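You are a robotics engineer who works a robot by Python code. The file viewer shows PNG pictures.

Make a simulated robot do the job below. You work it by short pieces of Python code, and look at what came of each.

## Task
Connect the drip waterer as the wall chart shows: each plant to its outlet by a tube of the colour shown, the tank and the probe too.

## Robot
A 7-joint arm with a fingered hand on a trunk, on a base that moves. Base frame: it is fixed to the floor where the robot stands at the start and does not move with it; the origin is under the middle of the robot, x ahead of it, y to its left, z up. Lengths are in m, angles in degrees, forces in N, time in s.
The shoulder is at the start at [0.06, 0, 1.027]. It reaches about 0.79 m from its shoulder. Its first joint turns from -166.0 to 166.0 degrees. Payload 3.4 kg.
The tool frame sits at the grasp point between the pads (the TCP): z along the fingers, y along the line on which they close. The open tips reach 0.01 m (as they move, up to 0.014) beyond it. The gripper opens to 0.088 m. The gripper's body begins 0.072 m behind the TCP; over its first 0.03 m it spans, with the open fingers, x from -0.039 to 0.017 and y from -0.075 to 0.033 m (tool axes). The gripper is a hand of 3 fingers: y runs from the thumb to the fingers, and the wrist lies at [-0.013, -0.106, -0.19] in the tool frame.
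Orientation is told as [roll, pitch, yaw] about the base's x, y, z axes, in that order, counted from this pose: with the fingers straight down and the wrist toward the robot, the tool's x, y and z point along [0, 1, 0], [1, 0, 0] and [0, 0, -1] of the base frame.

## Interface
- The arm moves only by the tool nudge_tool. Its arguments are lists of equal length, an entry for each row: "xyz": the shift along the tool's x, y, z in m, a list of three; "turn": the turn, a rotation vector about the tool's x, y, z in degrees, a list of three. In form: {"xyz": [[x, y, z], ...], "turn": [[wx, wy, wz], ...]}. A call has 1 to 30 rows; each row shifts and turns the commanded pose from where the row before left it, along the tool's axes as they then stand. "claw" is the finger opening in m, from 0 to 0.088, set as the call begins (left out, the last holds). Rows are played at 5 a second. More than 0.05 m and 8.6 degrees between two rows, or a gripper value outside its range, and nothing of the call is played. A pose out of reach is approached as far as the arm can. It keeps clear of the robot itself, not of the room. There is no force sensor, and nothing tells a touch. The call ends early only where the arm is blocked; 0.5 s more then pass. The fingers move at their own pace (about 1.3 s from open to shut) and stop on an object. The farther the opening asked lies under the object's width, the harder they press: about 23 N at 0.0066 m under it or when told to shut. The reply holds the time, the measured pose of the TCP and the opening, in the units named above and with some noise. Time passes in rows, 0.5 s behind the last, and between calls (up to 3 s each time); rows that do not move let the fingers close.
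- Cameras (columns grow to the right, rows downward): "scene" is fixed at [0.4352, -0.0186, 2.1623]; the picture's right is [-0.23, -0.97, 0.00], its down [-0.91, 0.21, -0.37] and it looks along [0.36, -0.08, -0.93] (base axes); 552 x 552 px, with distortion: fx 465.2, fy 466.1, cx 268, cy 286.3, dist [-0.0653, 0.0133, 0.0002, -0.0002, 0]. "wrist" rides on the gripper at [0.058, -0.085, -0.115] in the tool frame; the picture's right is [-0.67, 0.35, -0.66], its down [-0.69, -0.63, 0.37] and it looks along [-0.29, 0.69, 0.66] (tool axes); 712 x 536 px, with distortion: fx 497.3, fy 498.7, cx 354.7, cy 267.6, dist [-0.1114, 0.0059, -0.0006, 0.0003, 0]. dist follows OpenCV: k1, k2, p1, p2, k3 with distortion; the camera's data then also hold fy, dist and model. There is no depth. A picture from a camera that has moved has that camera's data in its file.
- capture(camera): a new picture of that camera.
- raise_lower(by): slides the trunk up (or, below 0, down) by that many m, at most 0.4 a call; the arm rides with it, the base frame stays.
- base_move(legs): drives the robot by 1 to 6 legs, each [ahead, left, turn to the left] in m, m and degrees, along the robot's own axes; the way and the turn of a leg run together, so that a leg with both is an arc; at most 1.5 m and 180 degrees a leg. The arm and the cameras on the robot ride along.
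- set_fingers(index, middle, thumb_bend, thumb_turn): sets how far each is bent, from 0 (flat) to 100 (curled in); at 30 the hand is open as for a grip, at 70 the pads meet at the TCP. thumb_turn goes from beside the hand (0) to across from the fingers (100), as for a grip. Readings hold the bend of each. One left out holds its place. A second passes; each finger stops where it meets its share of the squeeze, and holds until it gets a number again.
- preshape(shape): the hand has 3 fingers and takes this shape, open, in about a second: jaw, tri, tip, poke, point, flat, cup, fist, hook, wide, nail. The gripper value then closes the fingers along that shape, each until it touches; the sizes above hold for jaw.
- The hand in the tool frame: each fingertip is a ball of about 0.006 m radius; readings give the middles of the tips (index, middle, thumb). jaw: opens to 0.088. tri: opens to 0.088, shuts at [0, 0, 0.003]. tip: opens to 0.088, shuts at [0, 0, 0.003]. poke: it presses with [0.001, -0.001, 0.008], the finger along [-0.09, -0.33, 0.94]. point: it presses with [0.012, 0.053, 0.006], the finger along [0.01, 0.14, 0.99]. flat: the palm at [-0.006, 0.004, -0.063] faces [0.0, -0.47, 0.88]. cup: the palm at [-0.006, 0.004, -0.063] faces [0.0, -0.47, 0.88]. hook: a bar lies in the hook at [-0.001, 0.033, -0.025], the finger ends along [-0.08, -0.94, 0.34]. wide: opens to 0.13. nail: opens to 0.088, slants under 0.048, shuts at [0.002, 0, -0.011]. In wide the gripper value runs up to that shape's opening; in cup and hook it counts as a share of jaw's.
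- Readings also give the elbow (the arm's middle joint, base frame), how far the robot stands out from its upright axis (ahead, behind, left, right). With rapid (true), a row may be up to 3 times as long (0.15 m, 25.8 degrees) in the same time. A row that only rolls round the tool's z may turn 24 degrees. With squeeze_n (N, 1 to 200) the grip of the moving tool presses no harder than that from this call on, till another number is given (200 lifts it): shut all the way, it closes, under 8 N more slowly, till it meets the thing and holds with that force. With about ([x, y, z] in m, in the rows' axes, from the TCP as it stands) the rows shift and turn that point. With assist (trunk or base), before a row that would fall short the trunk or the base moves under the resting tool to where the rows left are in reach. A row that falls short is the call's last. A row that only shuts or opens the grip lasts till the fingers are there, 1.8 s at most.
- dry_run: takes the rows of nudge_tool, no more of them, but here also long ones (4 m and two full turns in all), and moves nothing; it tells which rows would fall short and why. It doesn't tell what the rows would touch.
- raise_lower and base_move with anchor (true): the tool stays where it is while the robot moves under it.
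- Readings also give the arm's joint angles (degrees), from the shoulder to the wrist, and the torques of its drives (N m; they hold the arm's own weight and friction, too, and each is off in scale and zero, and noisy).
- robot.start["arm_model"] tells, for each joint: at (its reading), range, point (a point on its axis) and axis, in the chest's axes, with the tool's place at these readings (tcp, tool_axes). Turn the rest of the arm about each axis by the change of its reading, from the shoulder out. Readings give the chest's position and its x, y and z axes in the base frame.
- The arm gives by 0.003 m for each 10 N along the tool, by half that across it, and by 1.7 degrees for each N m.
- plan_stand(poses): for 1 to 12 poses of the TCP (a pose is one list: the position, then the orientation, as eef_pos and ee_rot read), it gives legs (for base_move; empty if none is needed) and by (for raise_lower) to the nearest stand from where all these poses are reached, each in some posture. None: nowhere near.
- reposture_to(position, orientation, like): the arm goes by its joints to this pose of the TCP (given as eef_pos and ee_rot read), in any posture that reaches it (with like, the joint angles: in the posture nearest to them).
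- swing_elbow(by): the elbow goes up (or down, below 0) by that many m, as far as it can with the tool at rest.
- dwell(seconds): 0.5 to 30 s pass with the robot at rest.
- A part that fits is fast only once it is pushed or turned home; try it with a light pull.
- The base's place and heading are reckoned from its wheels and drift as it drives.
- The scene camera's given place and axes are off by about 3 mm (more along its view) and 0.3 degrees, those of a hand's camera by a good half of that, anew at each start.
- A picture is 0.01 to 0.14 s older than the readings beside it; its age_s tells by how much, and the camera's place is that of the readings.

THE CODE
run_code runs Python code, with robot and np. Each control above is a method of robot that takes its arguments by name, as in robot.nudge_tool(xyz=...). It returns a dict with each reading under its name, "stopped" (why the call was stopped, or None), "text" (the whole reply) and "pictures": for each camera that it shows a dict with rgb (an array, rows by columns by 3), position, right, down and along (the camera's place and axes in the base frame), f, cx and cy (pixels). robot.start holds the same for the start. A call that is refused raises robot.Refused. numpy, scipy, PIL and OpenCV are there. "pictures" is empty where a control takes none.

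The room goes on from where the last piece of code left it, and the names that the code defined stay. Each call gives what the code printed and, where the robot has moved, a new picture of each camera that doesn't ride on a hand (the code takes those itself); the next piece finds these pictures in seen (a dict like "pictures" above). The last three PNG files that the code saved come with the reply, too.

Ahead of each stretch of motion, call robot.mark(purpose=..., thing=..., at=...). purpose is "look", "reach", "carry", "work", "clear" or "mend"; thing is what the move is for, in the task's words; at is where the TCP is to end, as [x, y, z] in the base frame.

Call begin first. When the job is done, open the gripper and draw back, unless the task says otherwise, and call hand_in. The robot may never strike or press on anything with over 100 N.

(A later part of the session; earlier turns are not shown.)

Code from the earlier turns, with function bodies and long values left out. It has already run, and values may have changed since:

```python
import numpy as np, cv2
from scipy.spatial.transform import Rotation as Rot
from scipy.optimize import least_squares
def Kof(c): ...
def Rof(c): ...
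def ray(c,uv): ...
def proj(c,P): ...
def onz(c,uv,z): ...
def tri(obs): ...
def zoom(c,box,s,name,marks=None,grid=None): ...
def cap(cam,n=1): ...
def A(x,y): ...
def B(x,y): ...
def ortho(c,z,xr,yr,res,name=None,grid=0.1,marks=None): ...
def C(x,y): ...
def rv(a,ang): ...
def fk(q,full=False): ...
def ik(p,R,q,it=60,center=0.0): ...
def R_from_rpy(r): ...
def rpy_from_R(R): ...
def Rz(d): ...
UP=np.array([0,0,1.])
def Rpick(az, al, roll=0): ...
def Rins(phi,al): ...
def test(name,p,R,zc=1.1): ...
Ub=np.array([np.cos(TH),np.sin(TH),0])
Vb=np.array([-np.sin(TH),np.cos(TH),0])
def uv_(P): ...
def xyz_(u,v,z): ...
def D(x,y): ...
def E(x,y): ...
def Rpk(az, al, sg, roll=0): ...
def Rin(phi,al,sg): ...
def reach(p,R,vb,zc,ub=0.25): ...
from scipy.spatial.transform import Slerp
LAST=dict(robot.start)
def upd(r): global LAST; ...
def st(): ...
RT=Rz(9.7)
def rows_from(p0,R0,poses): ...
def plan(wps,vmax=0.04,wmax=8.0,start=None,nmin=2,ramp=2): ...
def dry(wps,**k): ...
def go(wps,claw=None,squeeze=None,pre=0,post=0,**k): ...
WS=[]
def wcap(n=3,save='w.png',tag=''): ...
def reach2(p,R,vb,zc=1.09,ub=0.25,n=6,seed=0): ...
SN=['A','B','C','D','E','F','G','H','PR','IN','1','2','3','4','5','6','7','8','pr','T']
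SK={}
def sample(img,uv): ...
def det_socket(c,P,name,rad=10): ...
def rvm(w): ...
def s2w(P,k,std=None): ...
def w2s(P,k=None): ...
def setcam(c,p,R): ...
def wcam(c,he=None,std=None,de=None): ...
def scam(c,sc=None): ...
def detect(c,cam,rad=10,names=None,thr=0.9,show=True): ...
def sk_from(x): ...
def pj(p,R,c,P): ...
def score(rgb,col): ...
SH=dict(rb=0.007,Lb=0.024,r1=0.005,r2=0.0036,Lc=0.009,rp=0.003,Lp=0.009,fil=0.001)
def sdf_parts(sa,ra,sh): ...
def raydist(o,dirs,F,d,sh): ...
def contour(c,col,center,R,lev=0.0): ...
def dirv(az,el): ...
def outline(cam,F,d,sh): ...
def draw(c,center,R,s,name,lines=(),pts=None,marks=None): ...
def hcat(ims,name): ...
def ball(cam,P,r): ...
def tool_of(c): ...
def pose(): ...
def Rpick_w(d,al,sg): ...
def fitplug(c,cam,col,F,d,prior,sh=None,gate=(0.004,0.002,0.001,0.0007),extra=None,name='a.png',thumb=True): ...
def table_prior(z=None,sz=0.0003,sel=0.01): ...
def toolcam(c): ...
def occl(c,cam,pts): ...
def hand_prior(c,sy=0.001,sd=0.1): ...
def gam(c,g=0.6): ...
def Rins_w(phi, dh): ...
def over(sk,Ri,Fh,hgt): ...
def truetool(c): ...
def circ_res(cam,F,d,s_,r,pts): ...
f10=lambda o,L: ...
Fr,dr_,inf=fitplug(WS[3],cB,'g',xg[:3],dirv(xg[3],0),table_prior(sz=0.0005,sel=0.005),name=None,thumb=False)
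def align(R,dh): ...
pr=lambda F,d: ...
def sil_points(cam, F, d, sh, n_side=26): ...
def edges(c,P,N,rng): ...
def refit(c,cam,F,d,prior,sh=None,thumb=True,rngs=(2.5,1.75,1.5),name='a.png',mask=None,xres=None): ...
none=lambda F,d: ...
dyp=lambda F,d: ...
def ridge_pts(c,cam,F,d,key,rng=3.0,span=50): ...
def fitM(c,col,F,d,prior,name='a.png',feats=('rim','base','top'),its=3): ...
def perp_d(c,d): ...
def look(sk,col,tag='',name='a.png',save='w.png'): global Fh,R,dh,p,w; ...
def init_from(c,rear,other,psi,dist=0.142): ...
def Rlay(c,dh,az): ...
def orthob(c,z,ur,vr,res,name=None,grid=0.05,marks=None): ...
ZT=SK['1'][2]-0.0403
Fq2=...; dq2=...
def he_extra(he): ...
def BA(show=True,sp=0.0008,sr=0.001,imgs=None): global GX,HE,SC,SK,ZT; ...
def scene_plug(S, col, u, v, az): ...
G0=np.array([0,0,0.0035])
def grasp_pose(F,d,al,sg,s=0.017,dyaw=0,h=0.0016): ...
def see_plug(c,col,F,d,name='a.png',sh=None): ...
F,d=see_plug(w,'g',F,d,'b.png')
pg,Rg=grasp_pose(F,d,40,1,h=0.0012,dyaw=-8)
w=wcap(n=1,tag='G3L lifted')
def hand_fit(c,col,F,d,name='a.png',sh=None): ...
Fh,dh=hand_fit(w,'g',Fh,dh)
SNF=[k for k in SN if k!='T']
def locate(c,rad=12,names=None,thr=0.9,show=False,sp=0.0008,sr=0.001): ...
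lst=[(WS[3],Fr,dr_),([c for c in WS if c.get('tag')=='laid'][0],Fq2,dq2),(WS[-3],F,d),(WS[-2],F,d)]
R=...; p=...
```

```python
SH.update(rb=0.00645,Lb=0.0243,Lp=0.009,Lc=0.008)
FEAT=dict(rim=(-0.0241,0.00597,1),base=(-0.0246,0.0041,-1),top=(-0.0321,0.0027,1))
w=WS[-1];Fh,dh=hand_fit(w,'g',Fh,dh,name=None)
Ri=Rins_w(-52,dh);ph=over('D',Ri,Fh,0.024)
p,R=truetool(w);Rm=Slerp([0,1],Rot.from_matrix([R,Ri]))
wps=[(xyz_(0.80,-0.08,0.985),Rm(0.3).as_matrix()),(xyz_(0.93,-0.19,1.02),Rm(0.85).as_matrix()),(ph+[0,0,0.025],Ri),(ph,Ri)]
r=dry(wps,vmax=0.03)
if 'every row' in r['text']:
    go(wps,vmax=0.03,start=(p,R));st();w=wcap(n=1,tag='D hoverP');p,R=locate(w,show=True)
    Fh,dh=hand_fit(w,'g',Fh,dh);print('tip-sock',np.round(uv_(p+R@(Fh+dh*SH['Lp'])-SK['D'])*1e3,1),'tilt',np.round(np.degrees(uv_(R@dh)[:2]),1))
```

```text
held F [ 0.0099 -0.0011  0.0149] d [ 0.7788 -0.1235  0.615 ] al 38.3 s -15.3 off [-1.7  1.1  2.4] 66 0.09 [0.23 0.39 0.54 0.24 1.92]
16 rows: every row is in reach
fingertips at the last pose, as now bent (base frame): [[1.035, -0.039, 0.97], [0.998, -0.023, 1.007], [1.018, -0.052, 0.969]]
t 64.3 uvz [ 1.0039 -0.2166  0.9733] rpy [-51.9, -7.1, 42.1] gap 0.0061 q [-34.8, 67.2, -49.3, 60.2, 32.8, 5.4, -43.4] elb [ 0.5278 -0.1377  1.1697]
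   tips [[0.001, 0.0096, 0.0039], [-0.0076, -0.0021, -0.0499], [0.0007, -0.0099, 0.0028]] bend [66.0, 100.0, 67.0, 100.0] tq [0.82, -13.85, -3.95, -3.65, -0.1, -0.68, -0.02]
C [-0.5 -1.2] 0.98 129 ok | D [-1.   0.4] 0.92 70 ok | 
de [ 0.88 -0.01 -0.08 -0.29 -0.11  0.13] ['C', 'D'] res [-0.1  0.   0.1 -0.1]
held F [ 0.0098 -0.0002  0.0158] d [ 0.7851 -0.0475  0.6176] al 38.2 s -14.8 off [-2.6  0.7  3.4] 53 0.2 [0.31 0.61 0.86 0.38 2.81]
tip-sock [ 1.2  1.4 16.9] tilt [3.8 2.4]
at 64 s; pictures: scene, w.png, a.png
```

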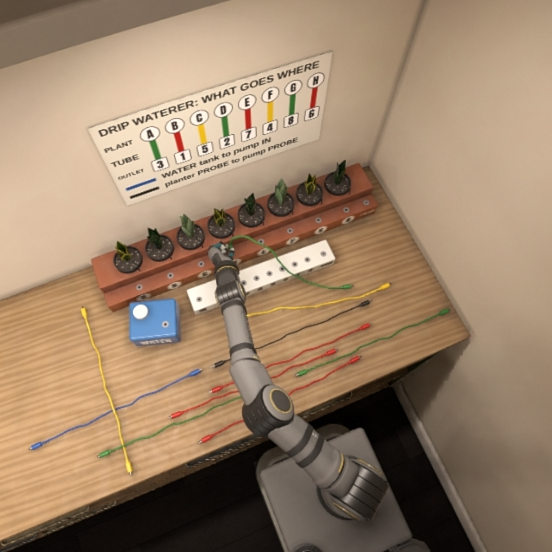

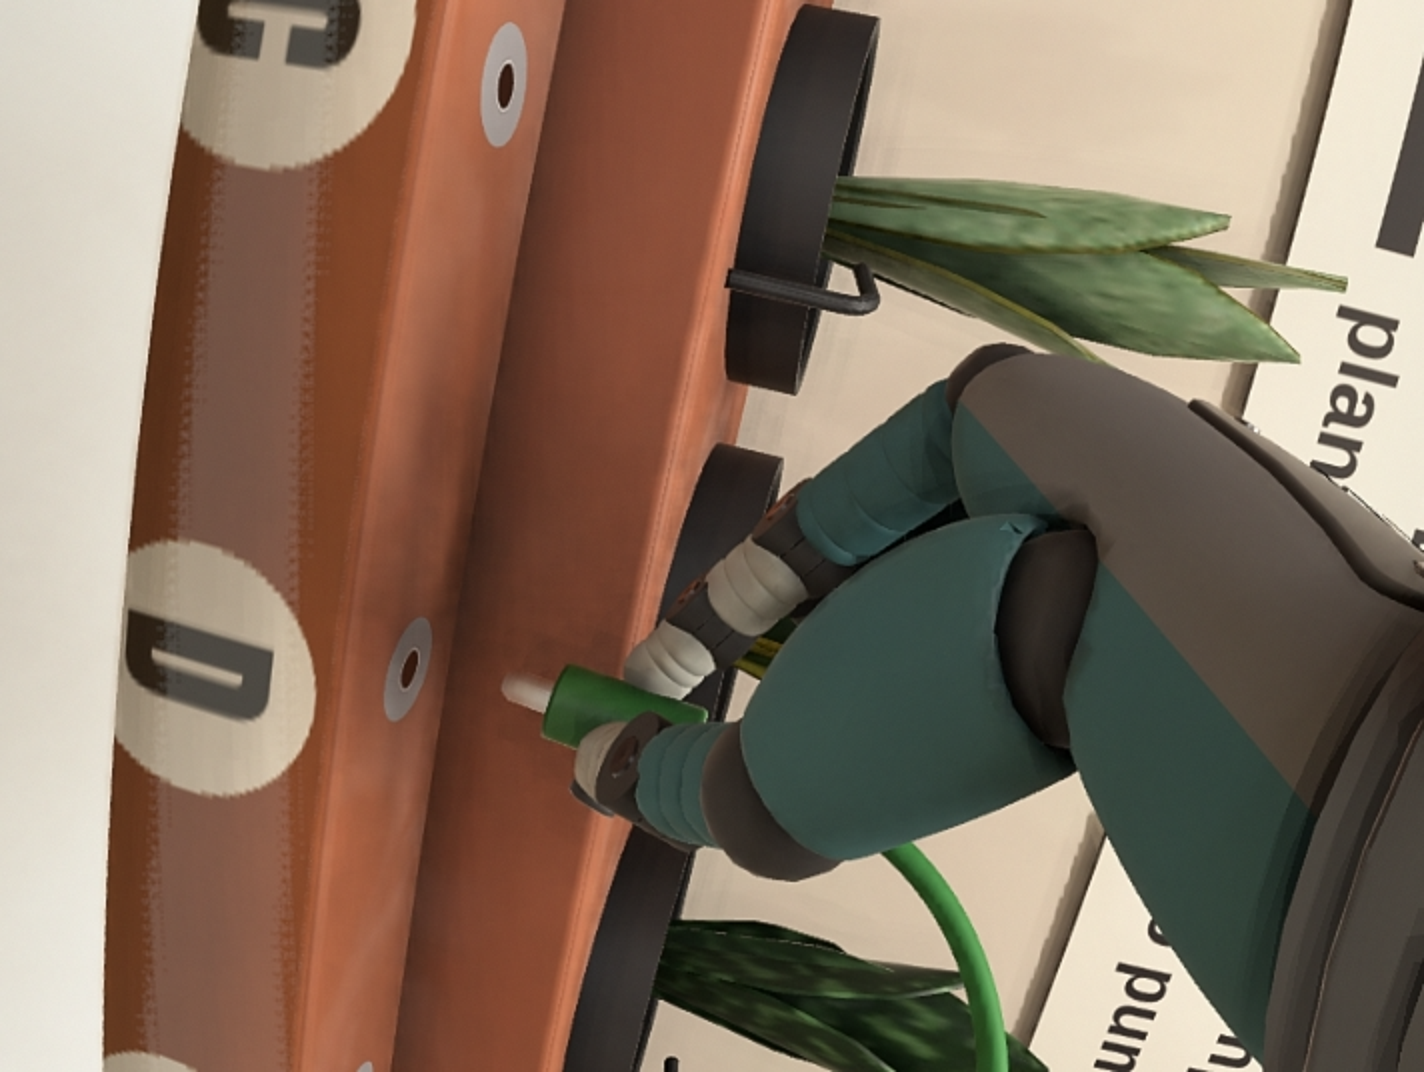

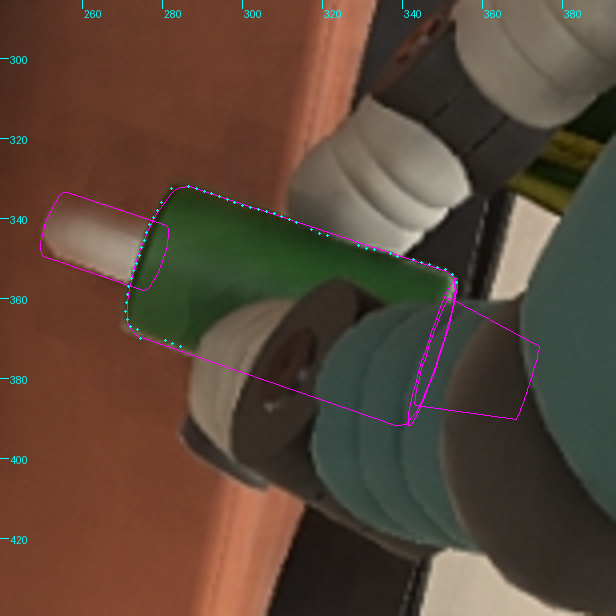

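```python
w=WS[-1];tc=toolcam(w);ims=[zoom(gam(w,0.7),(245,322,305,385),10,None)]
for dy in (-0.05,-0.13):
    pri=lambda F,d:np.r_[hand_prior(w,0.0008,1)(F,d),(d[1]-dy)/0.002]
    F2,d2,inf=refit(w,tc,Fh,dh,pri,name=None);mid=(w['tips'][0]+w['tips'][2])/2
    print(dy,F2,d2,inf['med'],'off',np.round((F2+d2*((mid-F2)@d2)-mid)*1e3,1),'tip-sock',np.round(uv_(p+R@(F2+d2*SH['Lp'])-SK['D'])*1e3,1))
    ims.append(draw(gam(w,.7),(275,353),30,10,None,outline(tc,F2,d2,SH)))
hcat(ims,'a.png')
```

```text
-0.05 [ 0.01   -0.0005  0.0154] [ 0.7875 -0.05    0.6143] 0.2 off [-2.4  0.4  3.1] tip-sock [ 0.7  1.6 17. ]
-0.13 [ 0.0111 -0.0018  0.014 ] [ 0.8438 -0.1297  0.5208] 0.19 off [-1.9  0.2  3.1] tip-sock [-2.6  2.9 16.8]
at 64 s; pictures: a.png
```

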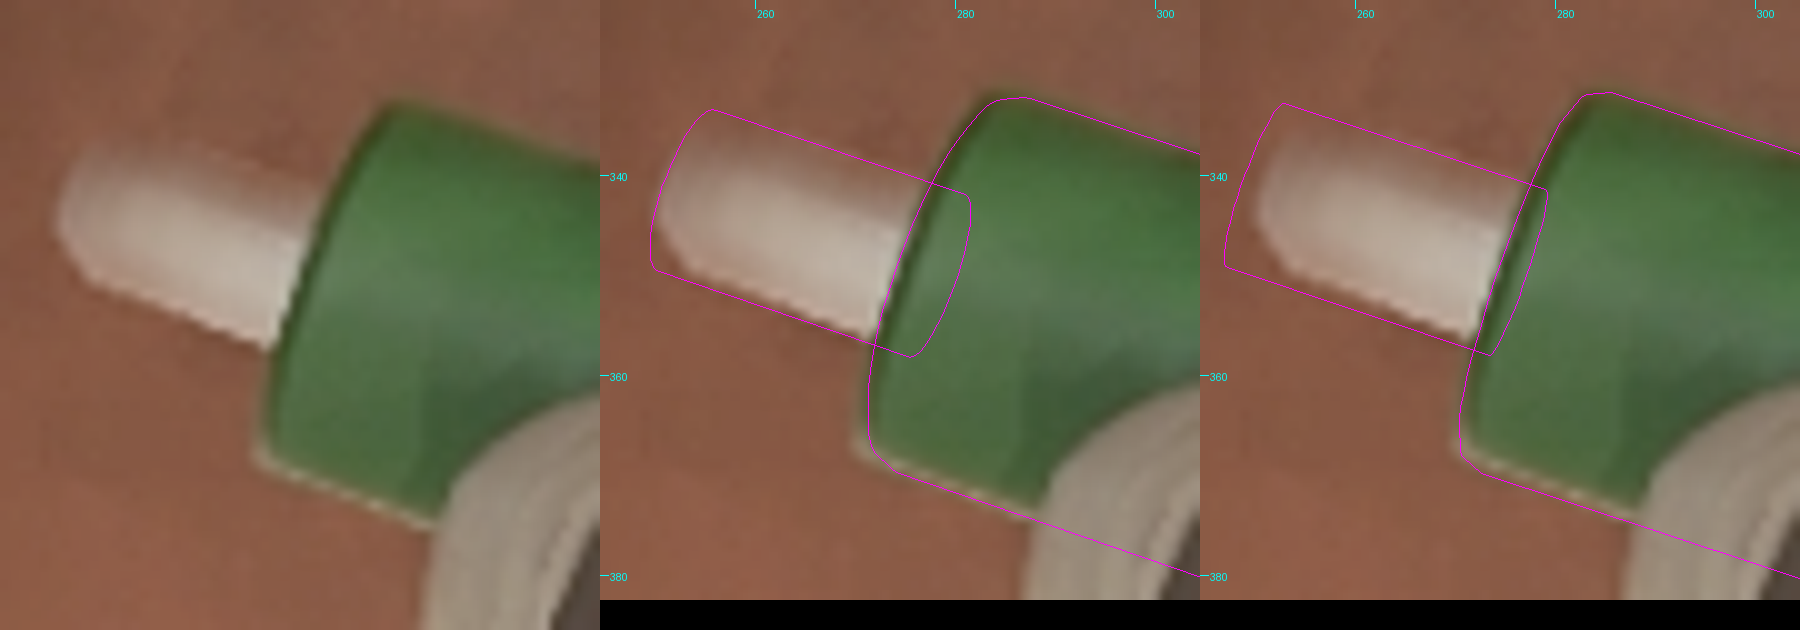

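```python
SH['fil']=0.0006
def lookP(sk,col,dy=None,sdy=0.03,name='a.png',save='w.png',new=True,sh=None):
    global Fh,dh,p,R,w
    sh=sh or SH
    if new: w=wcap(n=1,tag=sk+'P',save=save)
    p,R=locate(w);tc=toolcam(w);dy=dh[1] if dy is None else dy
    pri=lambda F,d:np.r_[hand_prior(w,0.0007,1)(F,d),(d[1]-dy)/sdy]
    F1,d1,_=fitplug(w,tc,col,Fh,dh,pri,gate=(0.004,0.002,0.001),name=None,sh=sh)
    Fh,dh,inf=refit(w,tc,F1,d1,pri,name=None,sh=sh);mid=(w['tips'][0]+w['tips'][2])/2
    print(list(w['obs']),'F',Fh,'d',dh,inf['n'],inf['med'],'s %.1f'%((mid-Fh)@dh*1e3),'off',np.round((Fh+dh*((mid-Fh)@dh)-mid)*1e3,1),'\n   tip-sock',np.round(uv_(p+R@(Fh+dh*sh['Lp'])-SK[sk])*1e3,1),'tilt',np.round(np.degrees(uv_(R@dh)[:2]),1),'tq2 %.1f'%LAST['joint torques'][1])
    if name: draw(gam(w,0.75),proj(tc,Fh-dh*0.004),65,7,name,outline(tc,Fh,dh,sh),marks=[proj(wcam(w,de=w['de']),SK[sk])])
lookP('D','g',-0.085,0.015,new=False,name=None)
tipo=Fh+dh*SH['Lp'];Ri=align(R,dh)
robot.mark(purpose='work',thing='green plug into plant D',at=list(over('D',Ri,Fh,0)))
go([(SK['D']+UP*0.004-Ri@tipo,Ri),(SK['D']-UP*0.0015-Ri@tipo,Ri)],start=(p,R),vmax=0.005);st()
lookP('D','g')
```

```text
['C', 'D'] F [ 0.0104 -0.0009  0.0149] d [ 0.8157 -0.0853  0.5722] 56 0.13 s -14.5 off [-2.3  0.4  3.3] 
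   tip-sock [-0.6  2.1 16.9] tilt [0.3 3.9] tq2 -13.8
t 66.3 uvz [ 1.0048 -0.2176  0.9536] rpy [-54.7, -4.9, 42.3] gap 0.0 q [-36.6, 72.6, -54.1, 58.4, 33.1, 5.9, -40.4] elb [ 0.5252 -0.1294  1.146 ]
   tips [[0.0007, 0.0057, 0.0035], [-0.0079, -0.0039, -0.0407], [-0.0001, -0.006, 0.0031]] bend [67.0, 94.0, 70.0, 100.0] tq [0.8, -14.1, -4.47, -2.91, -0.03, -0.68, -0.02]
numpy/_core/fromnumeric.py:3860: RuntimeWarning: Mean of empty slice.
  return _methods._mean(a, axis=axis, dtype=dtype,
numpy/_core/_methods.py:144: RuntimeWarning: invalid value encountered in scalar divide
  ret = ret.dtype.type(ret / rcount)
['C'] F [ 0.0118 -0.0015  0.0152] d [ 0.8107 -0.0829  0.5795] 18 0.16 s -16.3 off [-1.7  0.   2.4] 
   tip-sock [-0.4  0.8 -3.6] tilt [ 0.2 -0.1] tq2 -14.1
at 66 s; pictures: scene, w.png, a.png
```

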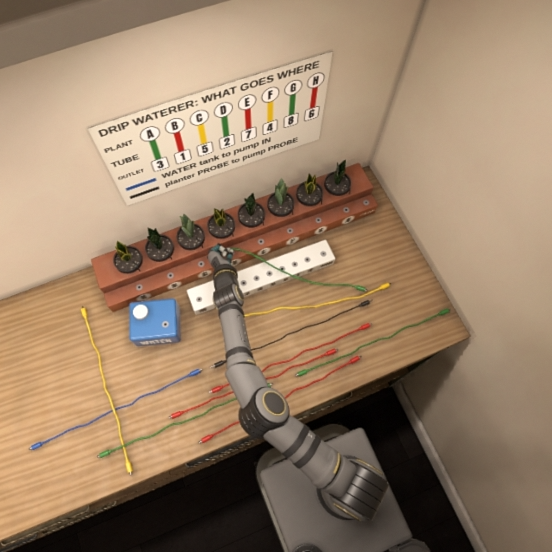

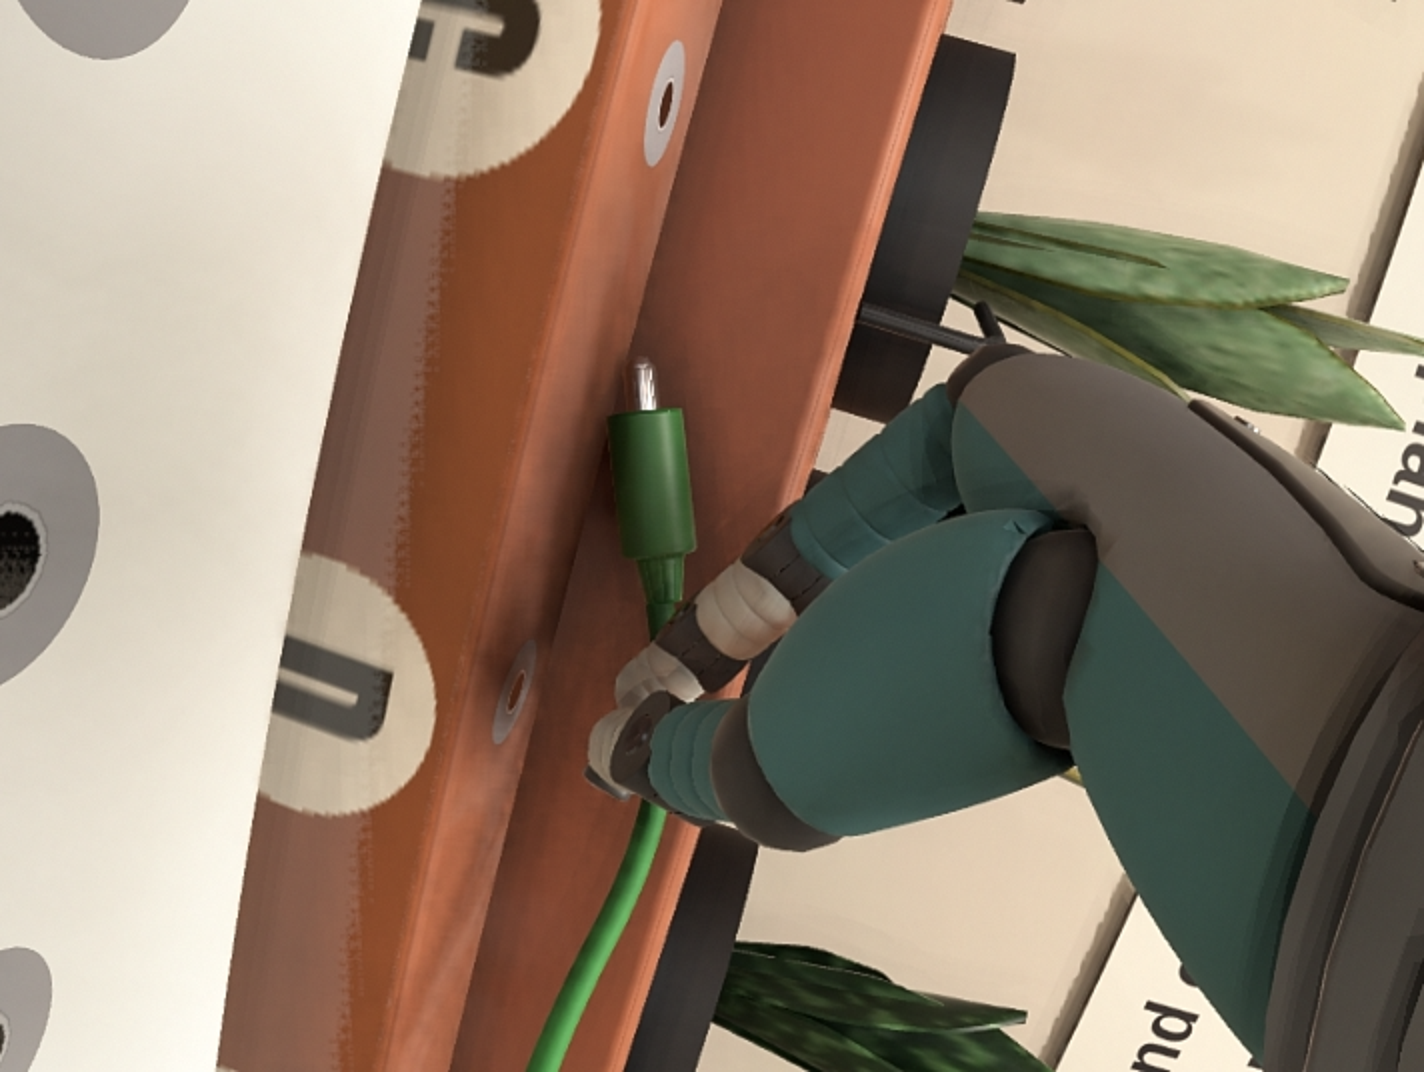

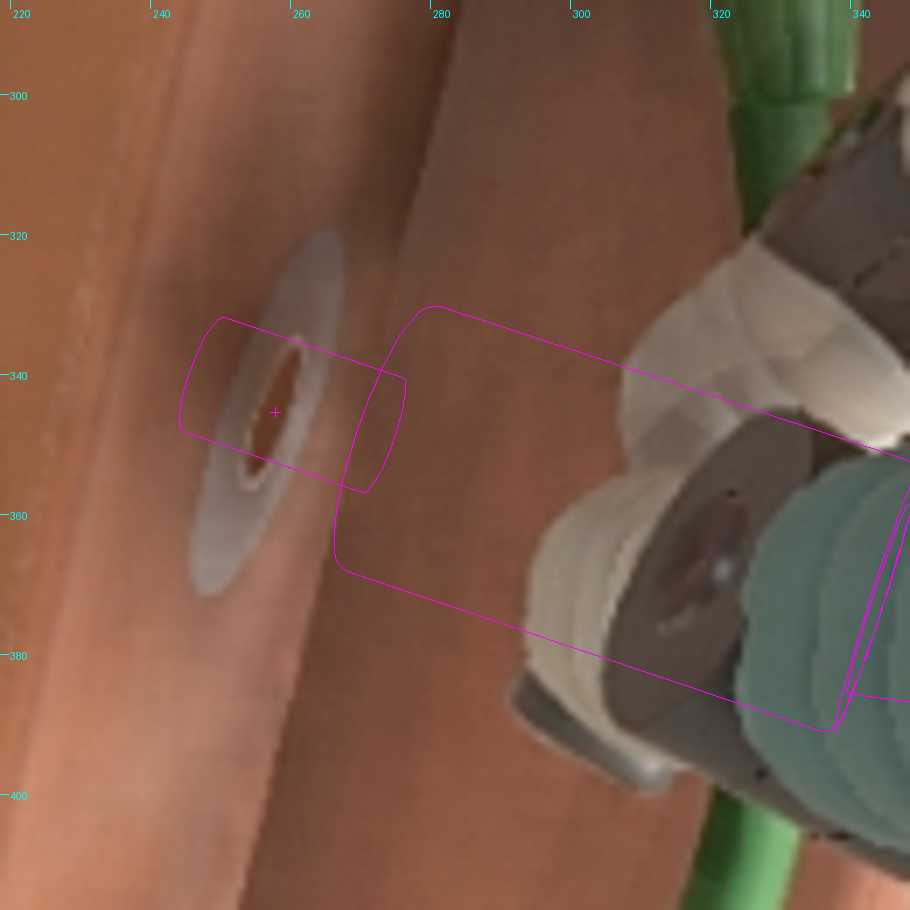

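```python
w=WS[-1];cam=wcam(w,de=w['de'])
def plug_from_px(cam,front,rear,dist):
    a=ray(cam,np.array(front,float));b=ray(cam,np.array(rear,float));F=cam['position']+a*dist;Rr=cam['position']+b*dist
    return F,(F-Rr)/np.linalg.norm(F-Rr)
F0,d0=plug_from_px(cam,(322.5,204),(329.5,277),0.166)
F1,d1,inf=refit(w,cam,F0,d0,none,rngs=(3,2,1.5,1.5),thumb=False,name='a.png');print(uv_(F1),uv_(F1-d1*0.0243),uv_(d1),inf['med'],inf['sd'],uv_(SK['D']))
S=scam(cap('scene',4));zoom(S,(180,200,400,330),8,'b.png')
# planter profile from this picture
for nm,px in dict(ledge_front=(250,330),ledge_back=(276,320)).items(): print(nm,uv_(onz(cam,np.array(px,float),SK['D'][2]-0.0003)))
```

```text
[ 1.0255 -0.1749  0.9352] [ 1.0239 -0.1973  0.9445] [ 0.0675  0.9216 -0.3822] 0.13 [0.65 0.08 0.1  1.46 0.19] [ 1.0077 -0.2228  0.9299]
ledge_front [ 0.9952 -0.2133  0.9296]
ledge_back [ 1.026  -0.2194  0.9296]
at 67 s; pictures: a.png, b.png
```

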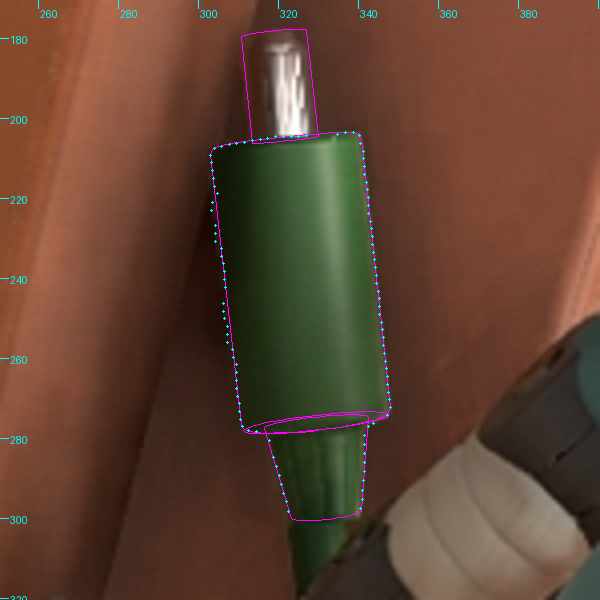

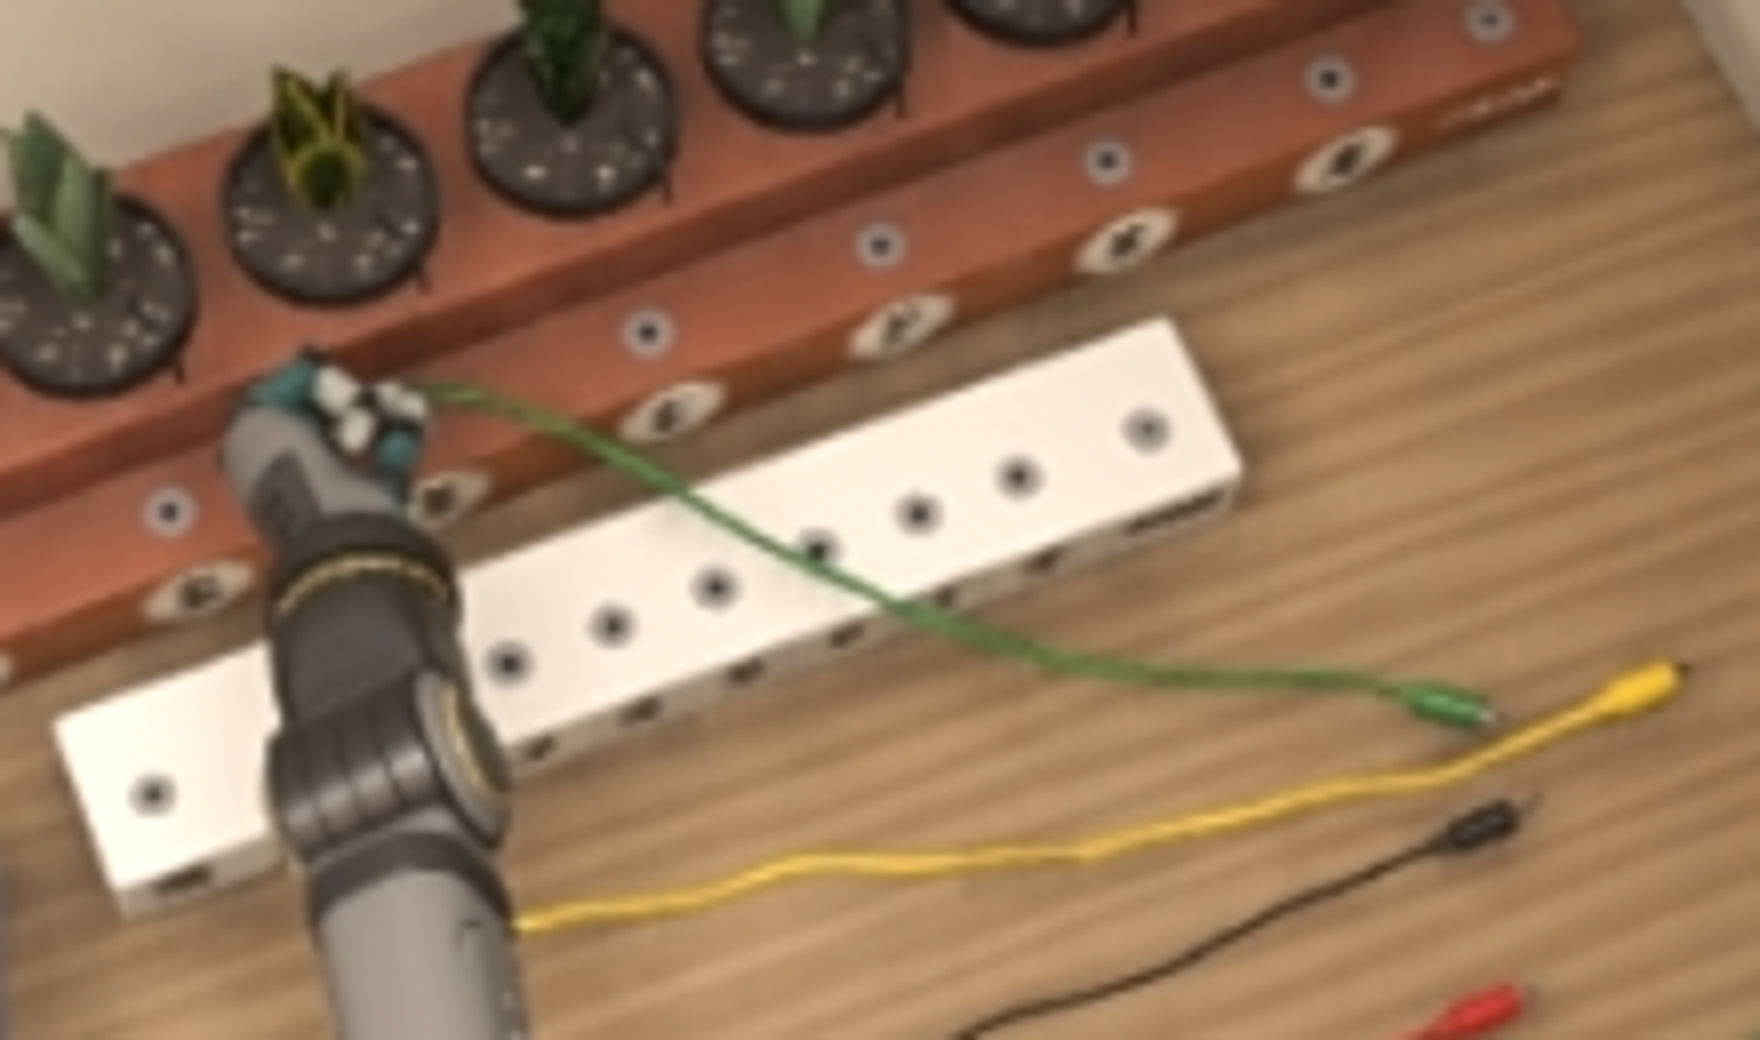

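```python
p,R=truetool(WS[-1])
Rc=Rpick_w(RT@dirv(np.radians(55),0),20,1);pc=xyz_(0.966,-0.285,0.932)
robot.mark(purpose='mend',thing='green tube: lift it back to the bench',at=list(pc))
Rm=Slerp([0,1],Rot.from_matrix([R,Rc]))
wps=[(p+UP*0.035-Ub*0.022,R),(xyz_(0.955,-0.27,1.0),Rm(0.6).as_matrix()),(pc-Rc[:,2]*0.04,Rc)]
r=dry(wps,vmax=0.03)
if 'every row' in r['text']:
    go(wps,vmax=0.03,start=(p,R),claw=0.022);st();w=wcap(n=1,tag='cable hover');p,R=locate(w,show=True)
    S=scam(cap('scene',4));zoom(S,(180,200,400,330),8,'b.png',grid=20)
```

```text
15 rows: every row is in reach
fingertips at the last pose, as now bent (base frame): [[1.0, -0.128, 0.967], [0.983, -0.147, 1.005], [0.99, -0.127, 0.968]]
t 70.1 uvz [ 0.9589 -0.2955  0.9701] rpy [20.0, -0.3, -25.3] gap 0.0218 q [-22.7, 62.0, -54.5, 61.4, 63.1, 37.1, 8.0] elb [ 0.5363 -0.189   1.1903]
   tips [[0.0, 0.0175, 0.0041], [-0.0079, -0.003, -0.0401], [-0.0003, -0.0178, 0.0033]] bend [60.0, 93.0, 61.0, 100.0] tq [1.5, -13.47, -3.97, -3.19, 0.18, -0.51, -0.06]
D [-0.9  0.8] 0.96 129 ok | E [-1.8  0.4] 0.97 124 ok | F [-0.5  4.4] 0.17 5  | G [-12.4  10.9] 0.09 0  | H [ 13.2 -12.4] 0.50 38  | 7 [-2.6 -0.4] 0.99 116 ok | 8 [-2.4 -0.4] 0.99 125 ok | pr [-3.   2.9] 0.34 15  | 
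de [-0.33 -0.39  1.05 -0.03  0.01 -0.3 ] ['D', 'E', '7', '8'] res [-0.  -0.1  0.   0.1  0.2 -0.  -0.1  0.1]
at 70 s; pictures: scene, w.png, b.png
```

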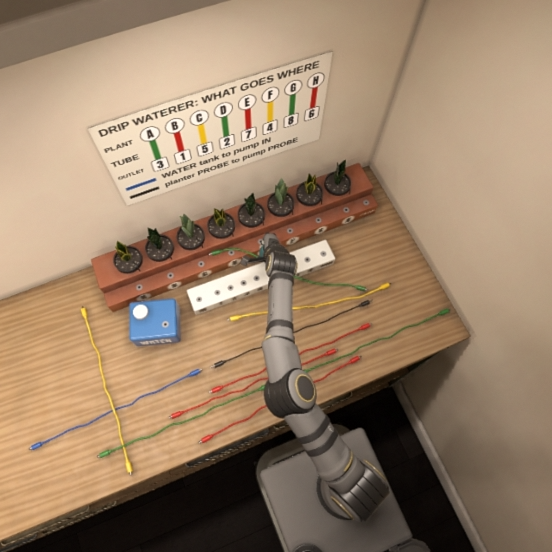

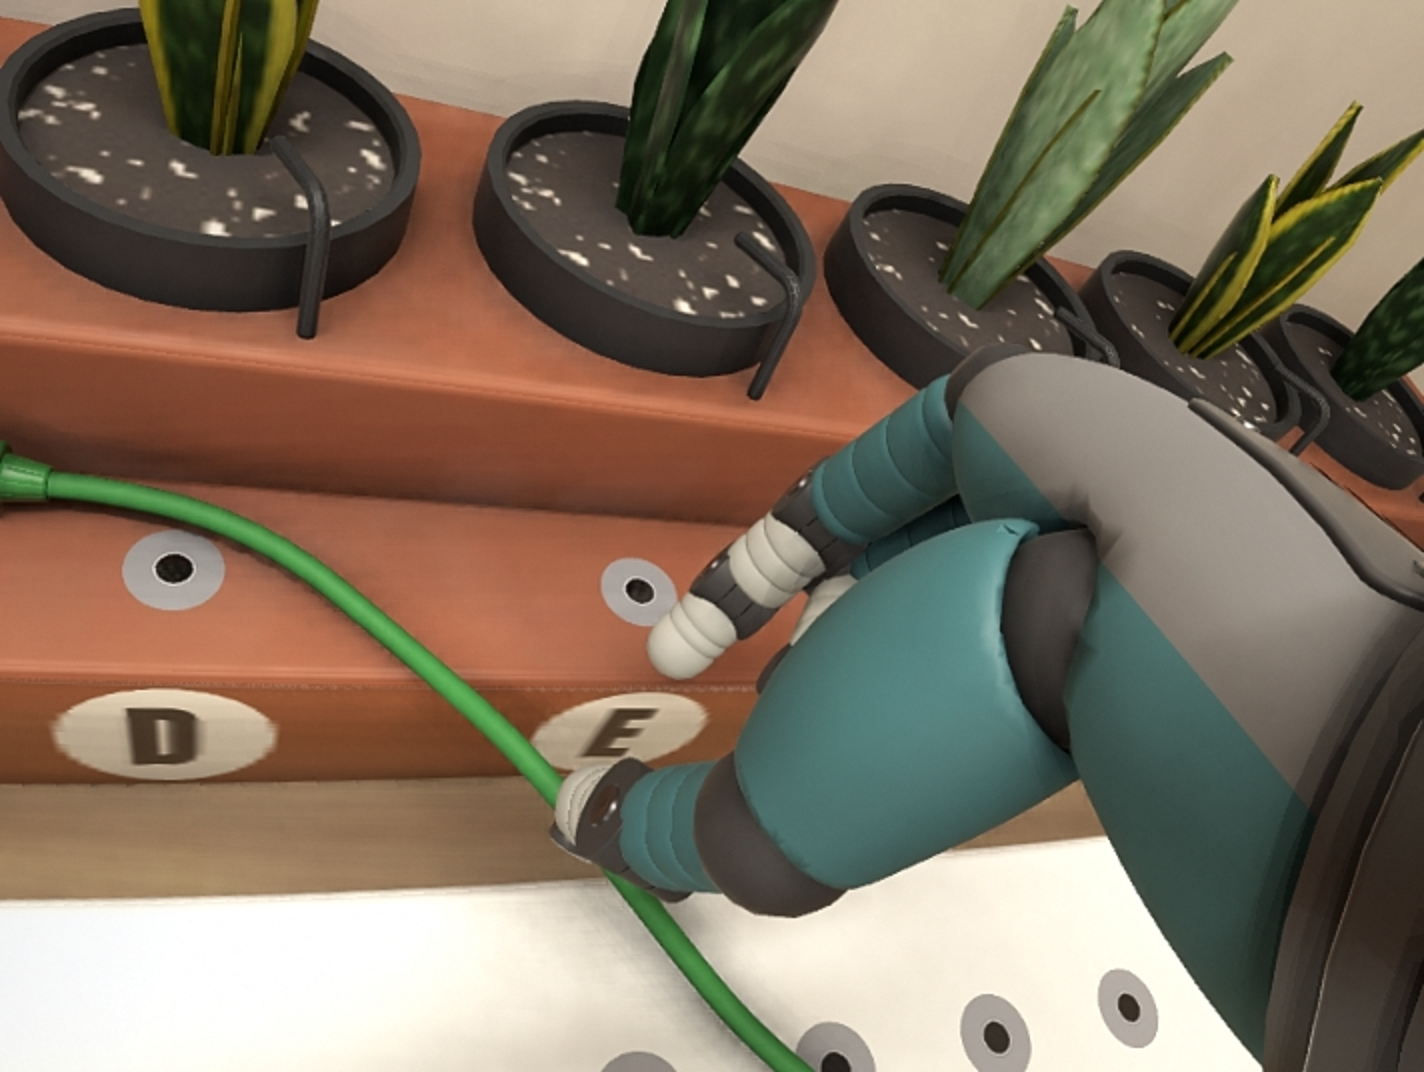

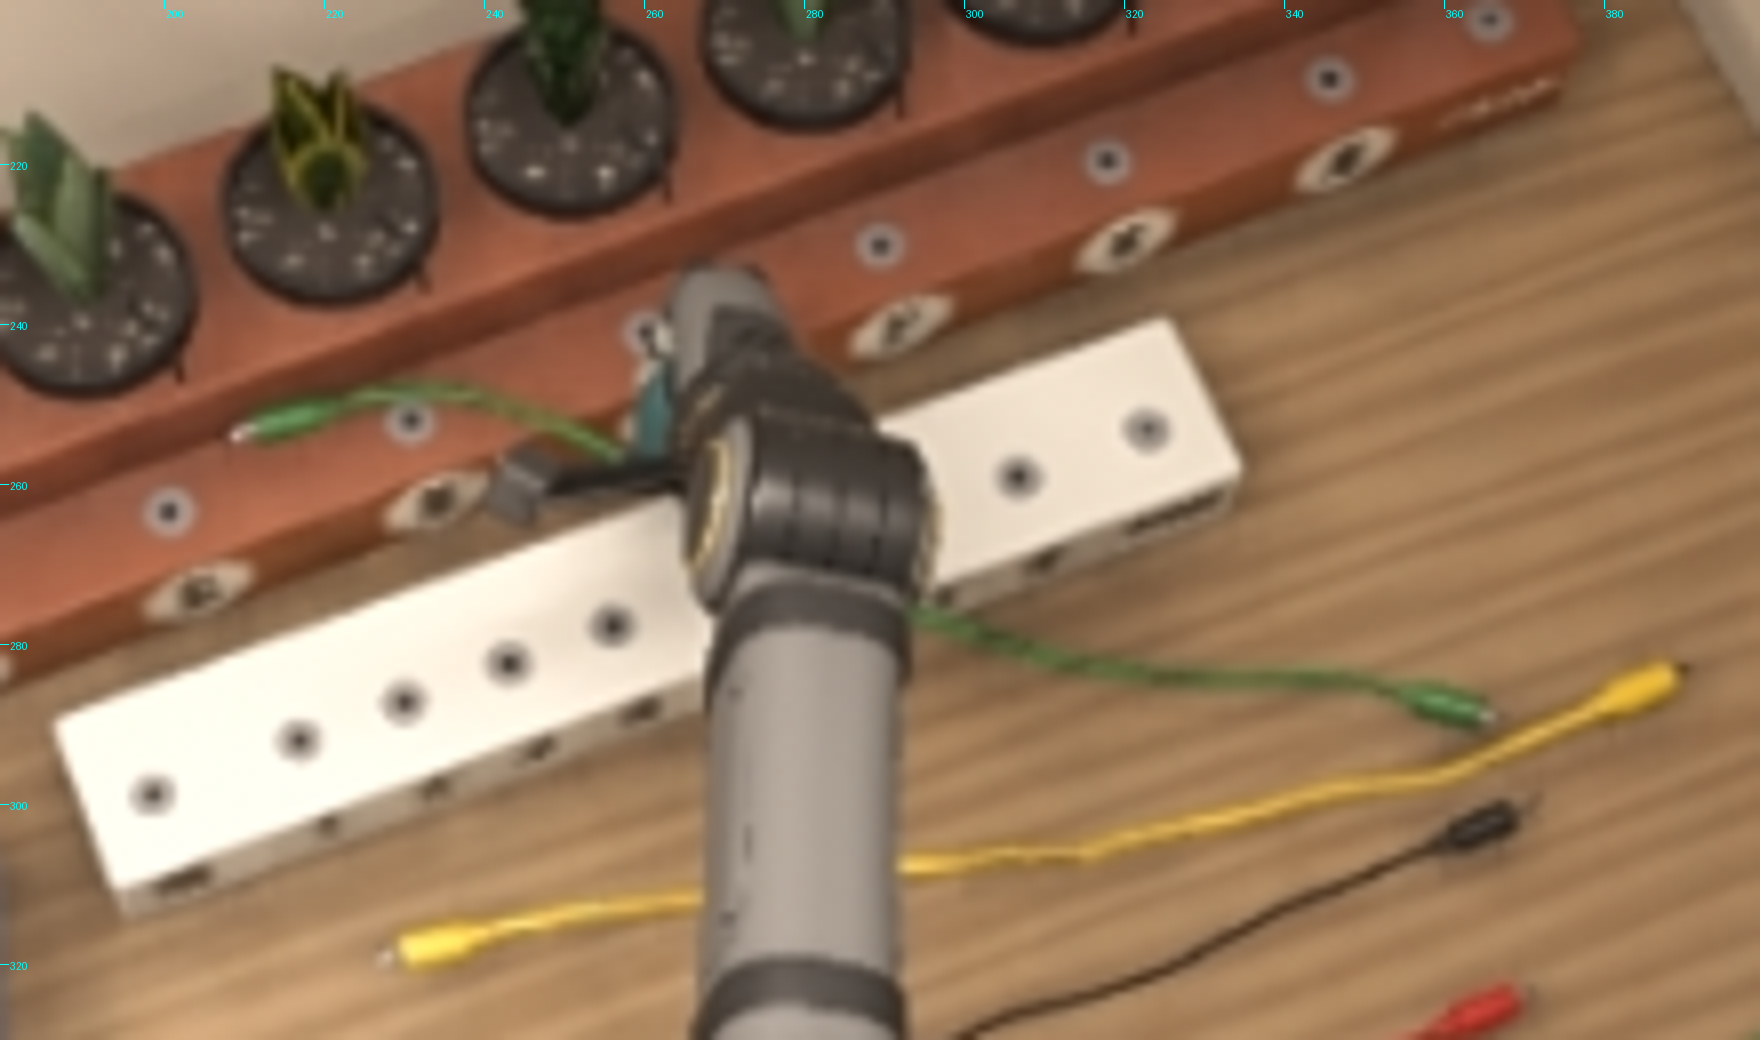

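```python
cam=wcam(w,de=w['de'])
sc=np.array([(330,408),(380,394),(430,390),(480,399),(530,416),(580,437),(620,455),(680,492),(750,535),(820,570),(900,607)])/8-.5+[180,200]
from scipy.interpolate import interp1d
fs=interp1d(sc[:,0],sc[:,1],'cubic',fill_value='extrapolate')
CP=[]
for px in [(100,487),(200,513),(300,565),(400,645),(450,690),(500,735),(545,780),(640,905),(720,1000)]:
    dr=ray(cam,np.array(px)/2-.25);t=np.linspace(0.14,0.26,500);X=cam['position']+t[:,None]*dr;u=proj(S,X);e=np.abs(u[:,1]-fs(u[:,0]));CP.append(X[e.argmin()]);print(px,uv_(CP[-1]),e.min(),t[e.argmin()])
```

```text
(100, 487) [ 1.0198 -0.209   0.9369] 0.004431119842308817 0.2075751503006012
(200, 513) [ 1.017  -0.2268  0.9349] 0.0017487424537705465 0.20613226452905814
(300, 565) [ 1.0074 -0.2454  0.9335] 0.0005459365580975373 0.20180360721442886
(400, 645) [ 0.9914 -0.264   0.932 ] 0.0022707848879406356 0.19651302605210422
(450, 690) [ 0.9816 -0.2727  0.9328] 0.002121053018981911 0.19266533066132266
(500, 735) [ 0.9718 -0.2811  0.9339] 0.003661632325162145 0.1892985971943888
(545, 780) [ 0.9632 -0.2889  0.9328] 0.0035162109710995537 0.18905811623246493
(640, 905) [ 0.9415 -0.3075  0.9226] 0.001031423634458406 0.19771543086172344
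(720, 1000) [ 0.9229 -0.3214  0.9197] 0.0015171797516586594 0.20228456913827655
at 70 s; pictures: none, as the robot has not moved
```

```python
p,R=truetool(WS[-1])
Rc=Rpick_w(RT@dirv(np.radians(47),0),15,1);pc=xyz_(0.9675,-0.285,0.929)-Rc@G0
go([(pc+UP*0.02,Rc),(pc,Rc)],start=(p,R),claw=0.018,vmax=0.015);st()
upd(robot.nudge_tool(xyz=[[0,0,0]],turn=[[0,0,0]],claw=0.0,squeeze_n=8));st()
w=wcap(n=1,tag='cable pinch',save='a.png')
p,R=pose()
go([(p+UP*0.04,R),(p+UP*0.075-Ub*0.02,R)],vmax=0.02);st()
w=wcap(n=1,tag='cable up')
```

```text
t 71.8 uvz [ 0.9676 -0.2842  0.9333] rpy [15.0, 0.3, -33.2] gap 0.0184 q [-25.0, 72.7, -62.1, 52.1, 55.6, 41.0, 29.3] elb [ 0.5486 -0.1805  1.1494]
   tips [[-0.0002, 0.0146, 0.003], [-0.0079, -0.0031, -0.0387], [-0.0006, -0.0161, 0.0018]] bend [61.0, 93.0, 61.0, 100.0] tq [1.28, -13.44, -4.32, -2.39, 0.05, -0.52, -0.04]
t 73.3 uvz [ 0.9675 -0.2847  0.9331] rpy [15.0, 0.3, -33.2] gap 0.0001 q [-25.0, 72.7, -62.1, 52.1, 55.6, 41.0, 29.3] elb [ 0.5486 -0.1805  1.1494]
   tips [[0.0012, 0.0028, 0.0034], [-0.0072, -0.0028, -0.0398], [0.0007, -0.0057, 0.0026]] bend [68.0, 93.0, 70.0, 100.0] tq [1.35, -13.7, -4.58, -2.68, 0.02, -0.48, 0.0]
t 75.2 uvz [ 0.9466 -0.2843  1.0077] rpy [15.0, 0.3, -33.2] gap 0.0001 q [-30.2, 64.1, -67.7, 58.9, 55.5, 46.8, 25.8] elb [ 0.5283 -0.1624  1.1926]
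   tips [[0.0021, -0.0006, 0.0033], [-0.0068, -0.0018, -0.0491], [-0.0011, -0.0048, 0.004]] bend [71.0, 100.0, 70.0, 100.0] tq [0.82, -13.43, -4.77, -2.79, -0.02, -0.54, -0.05]
at 75 s; pictures: scene, a.png, w.png
```

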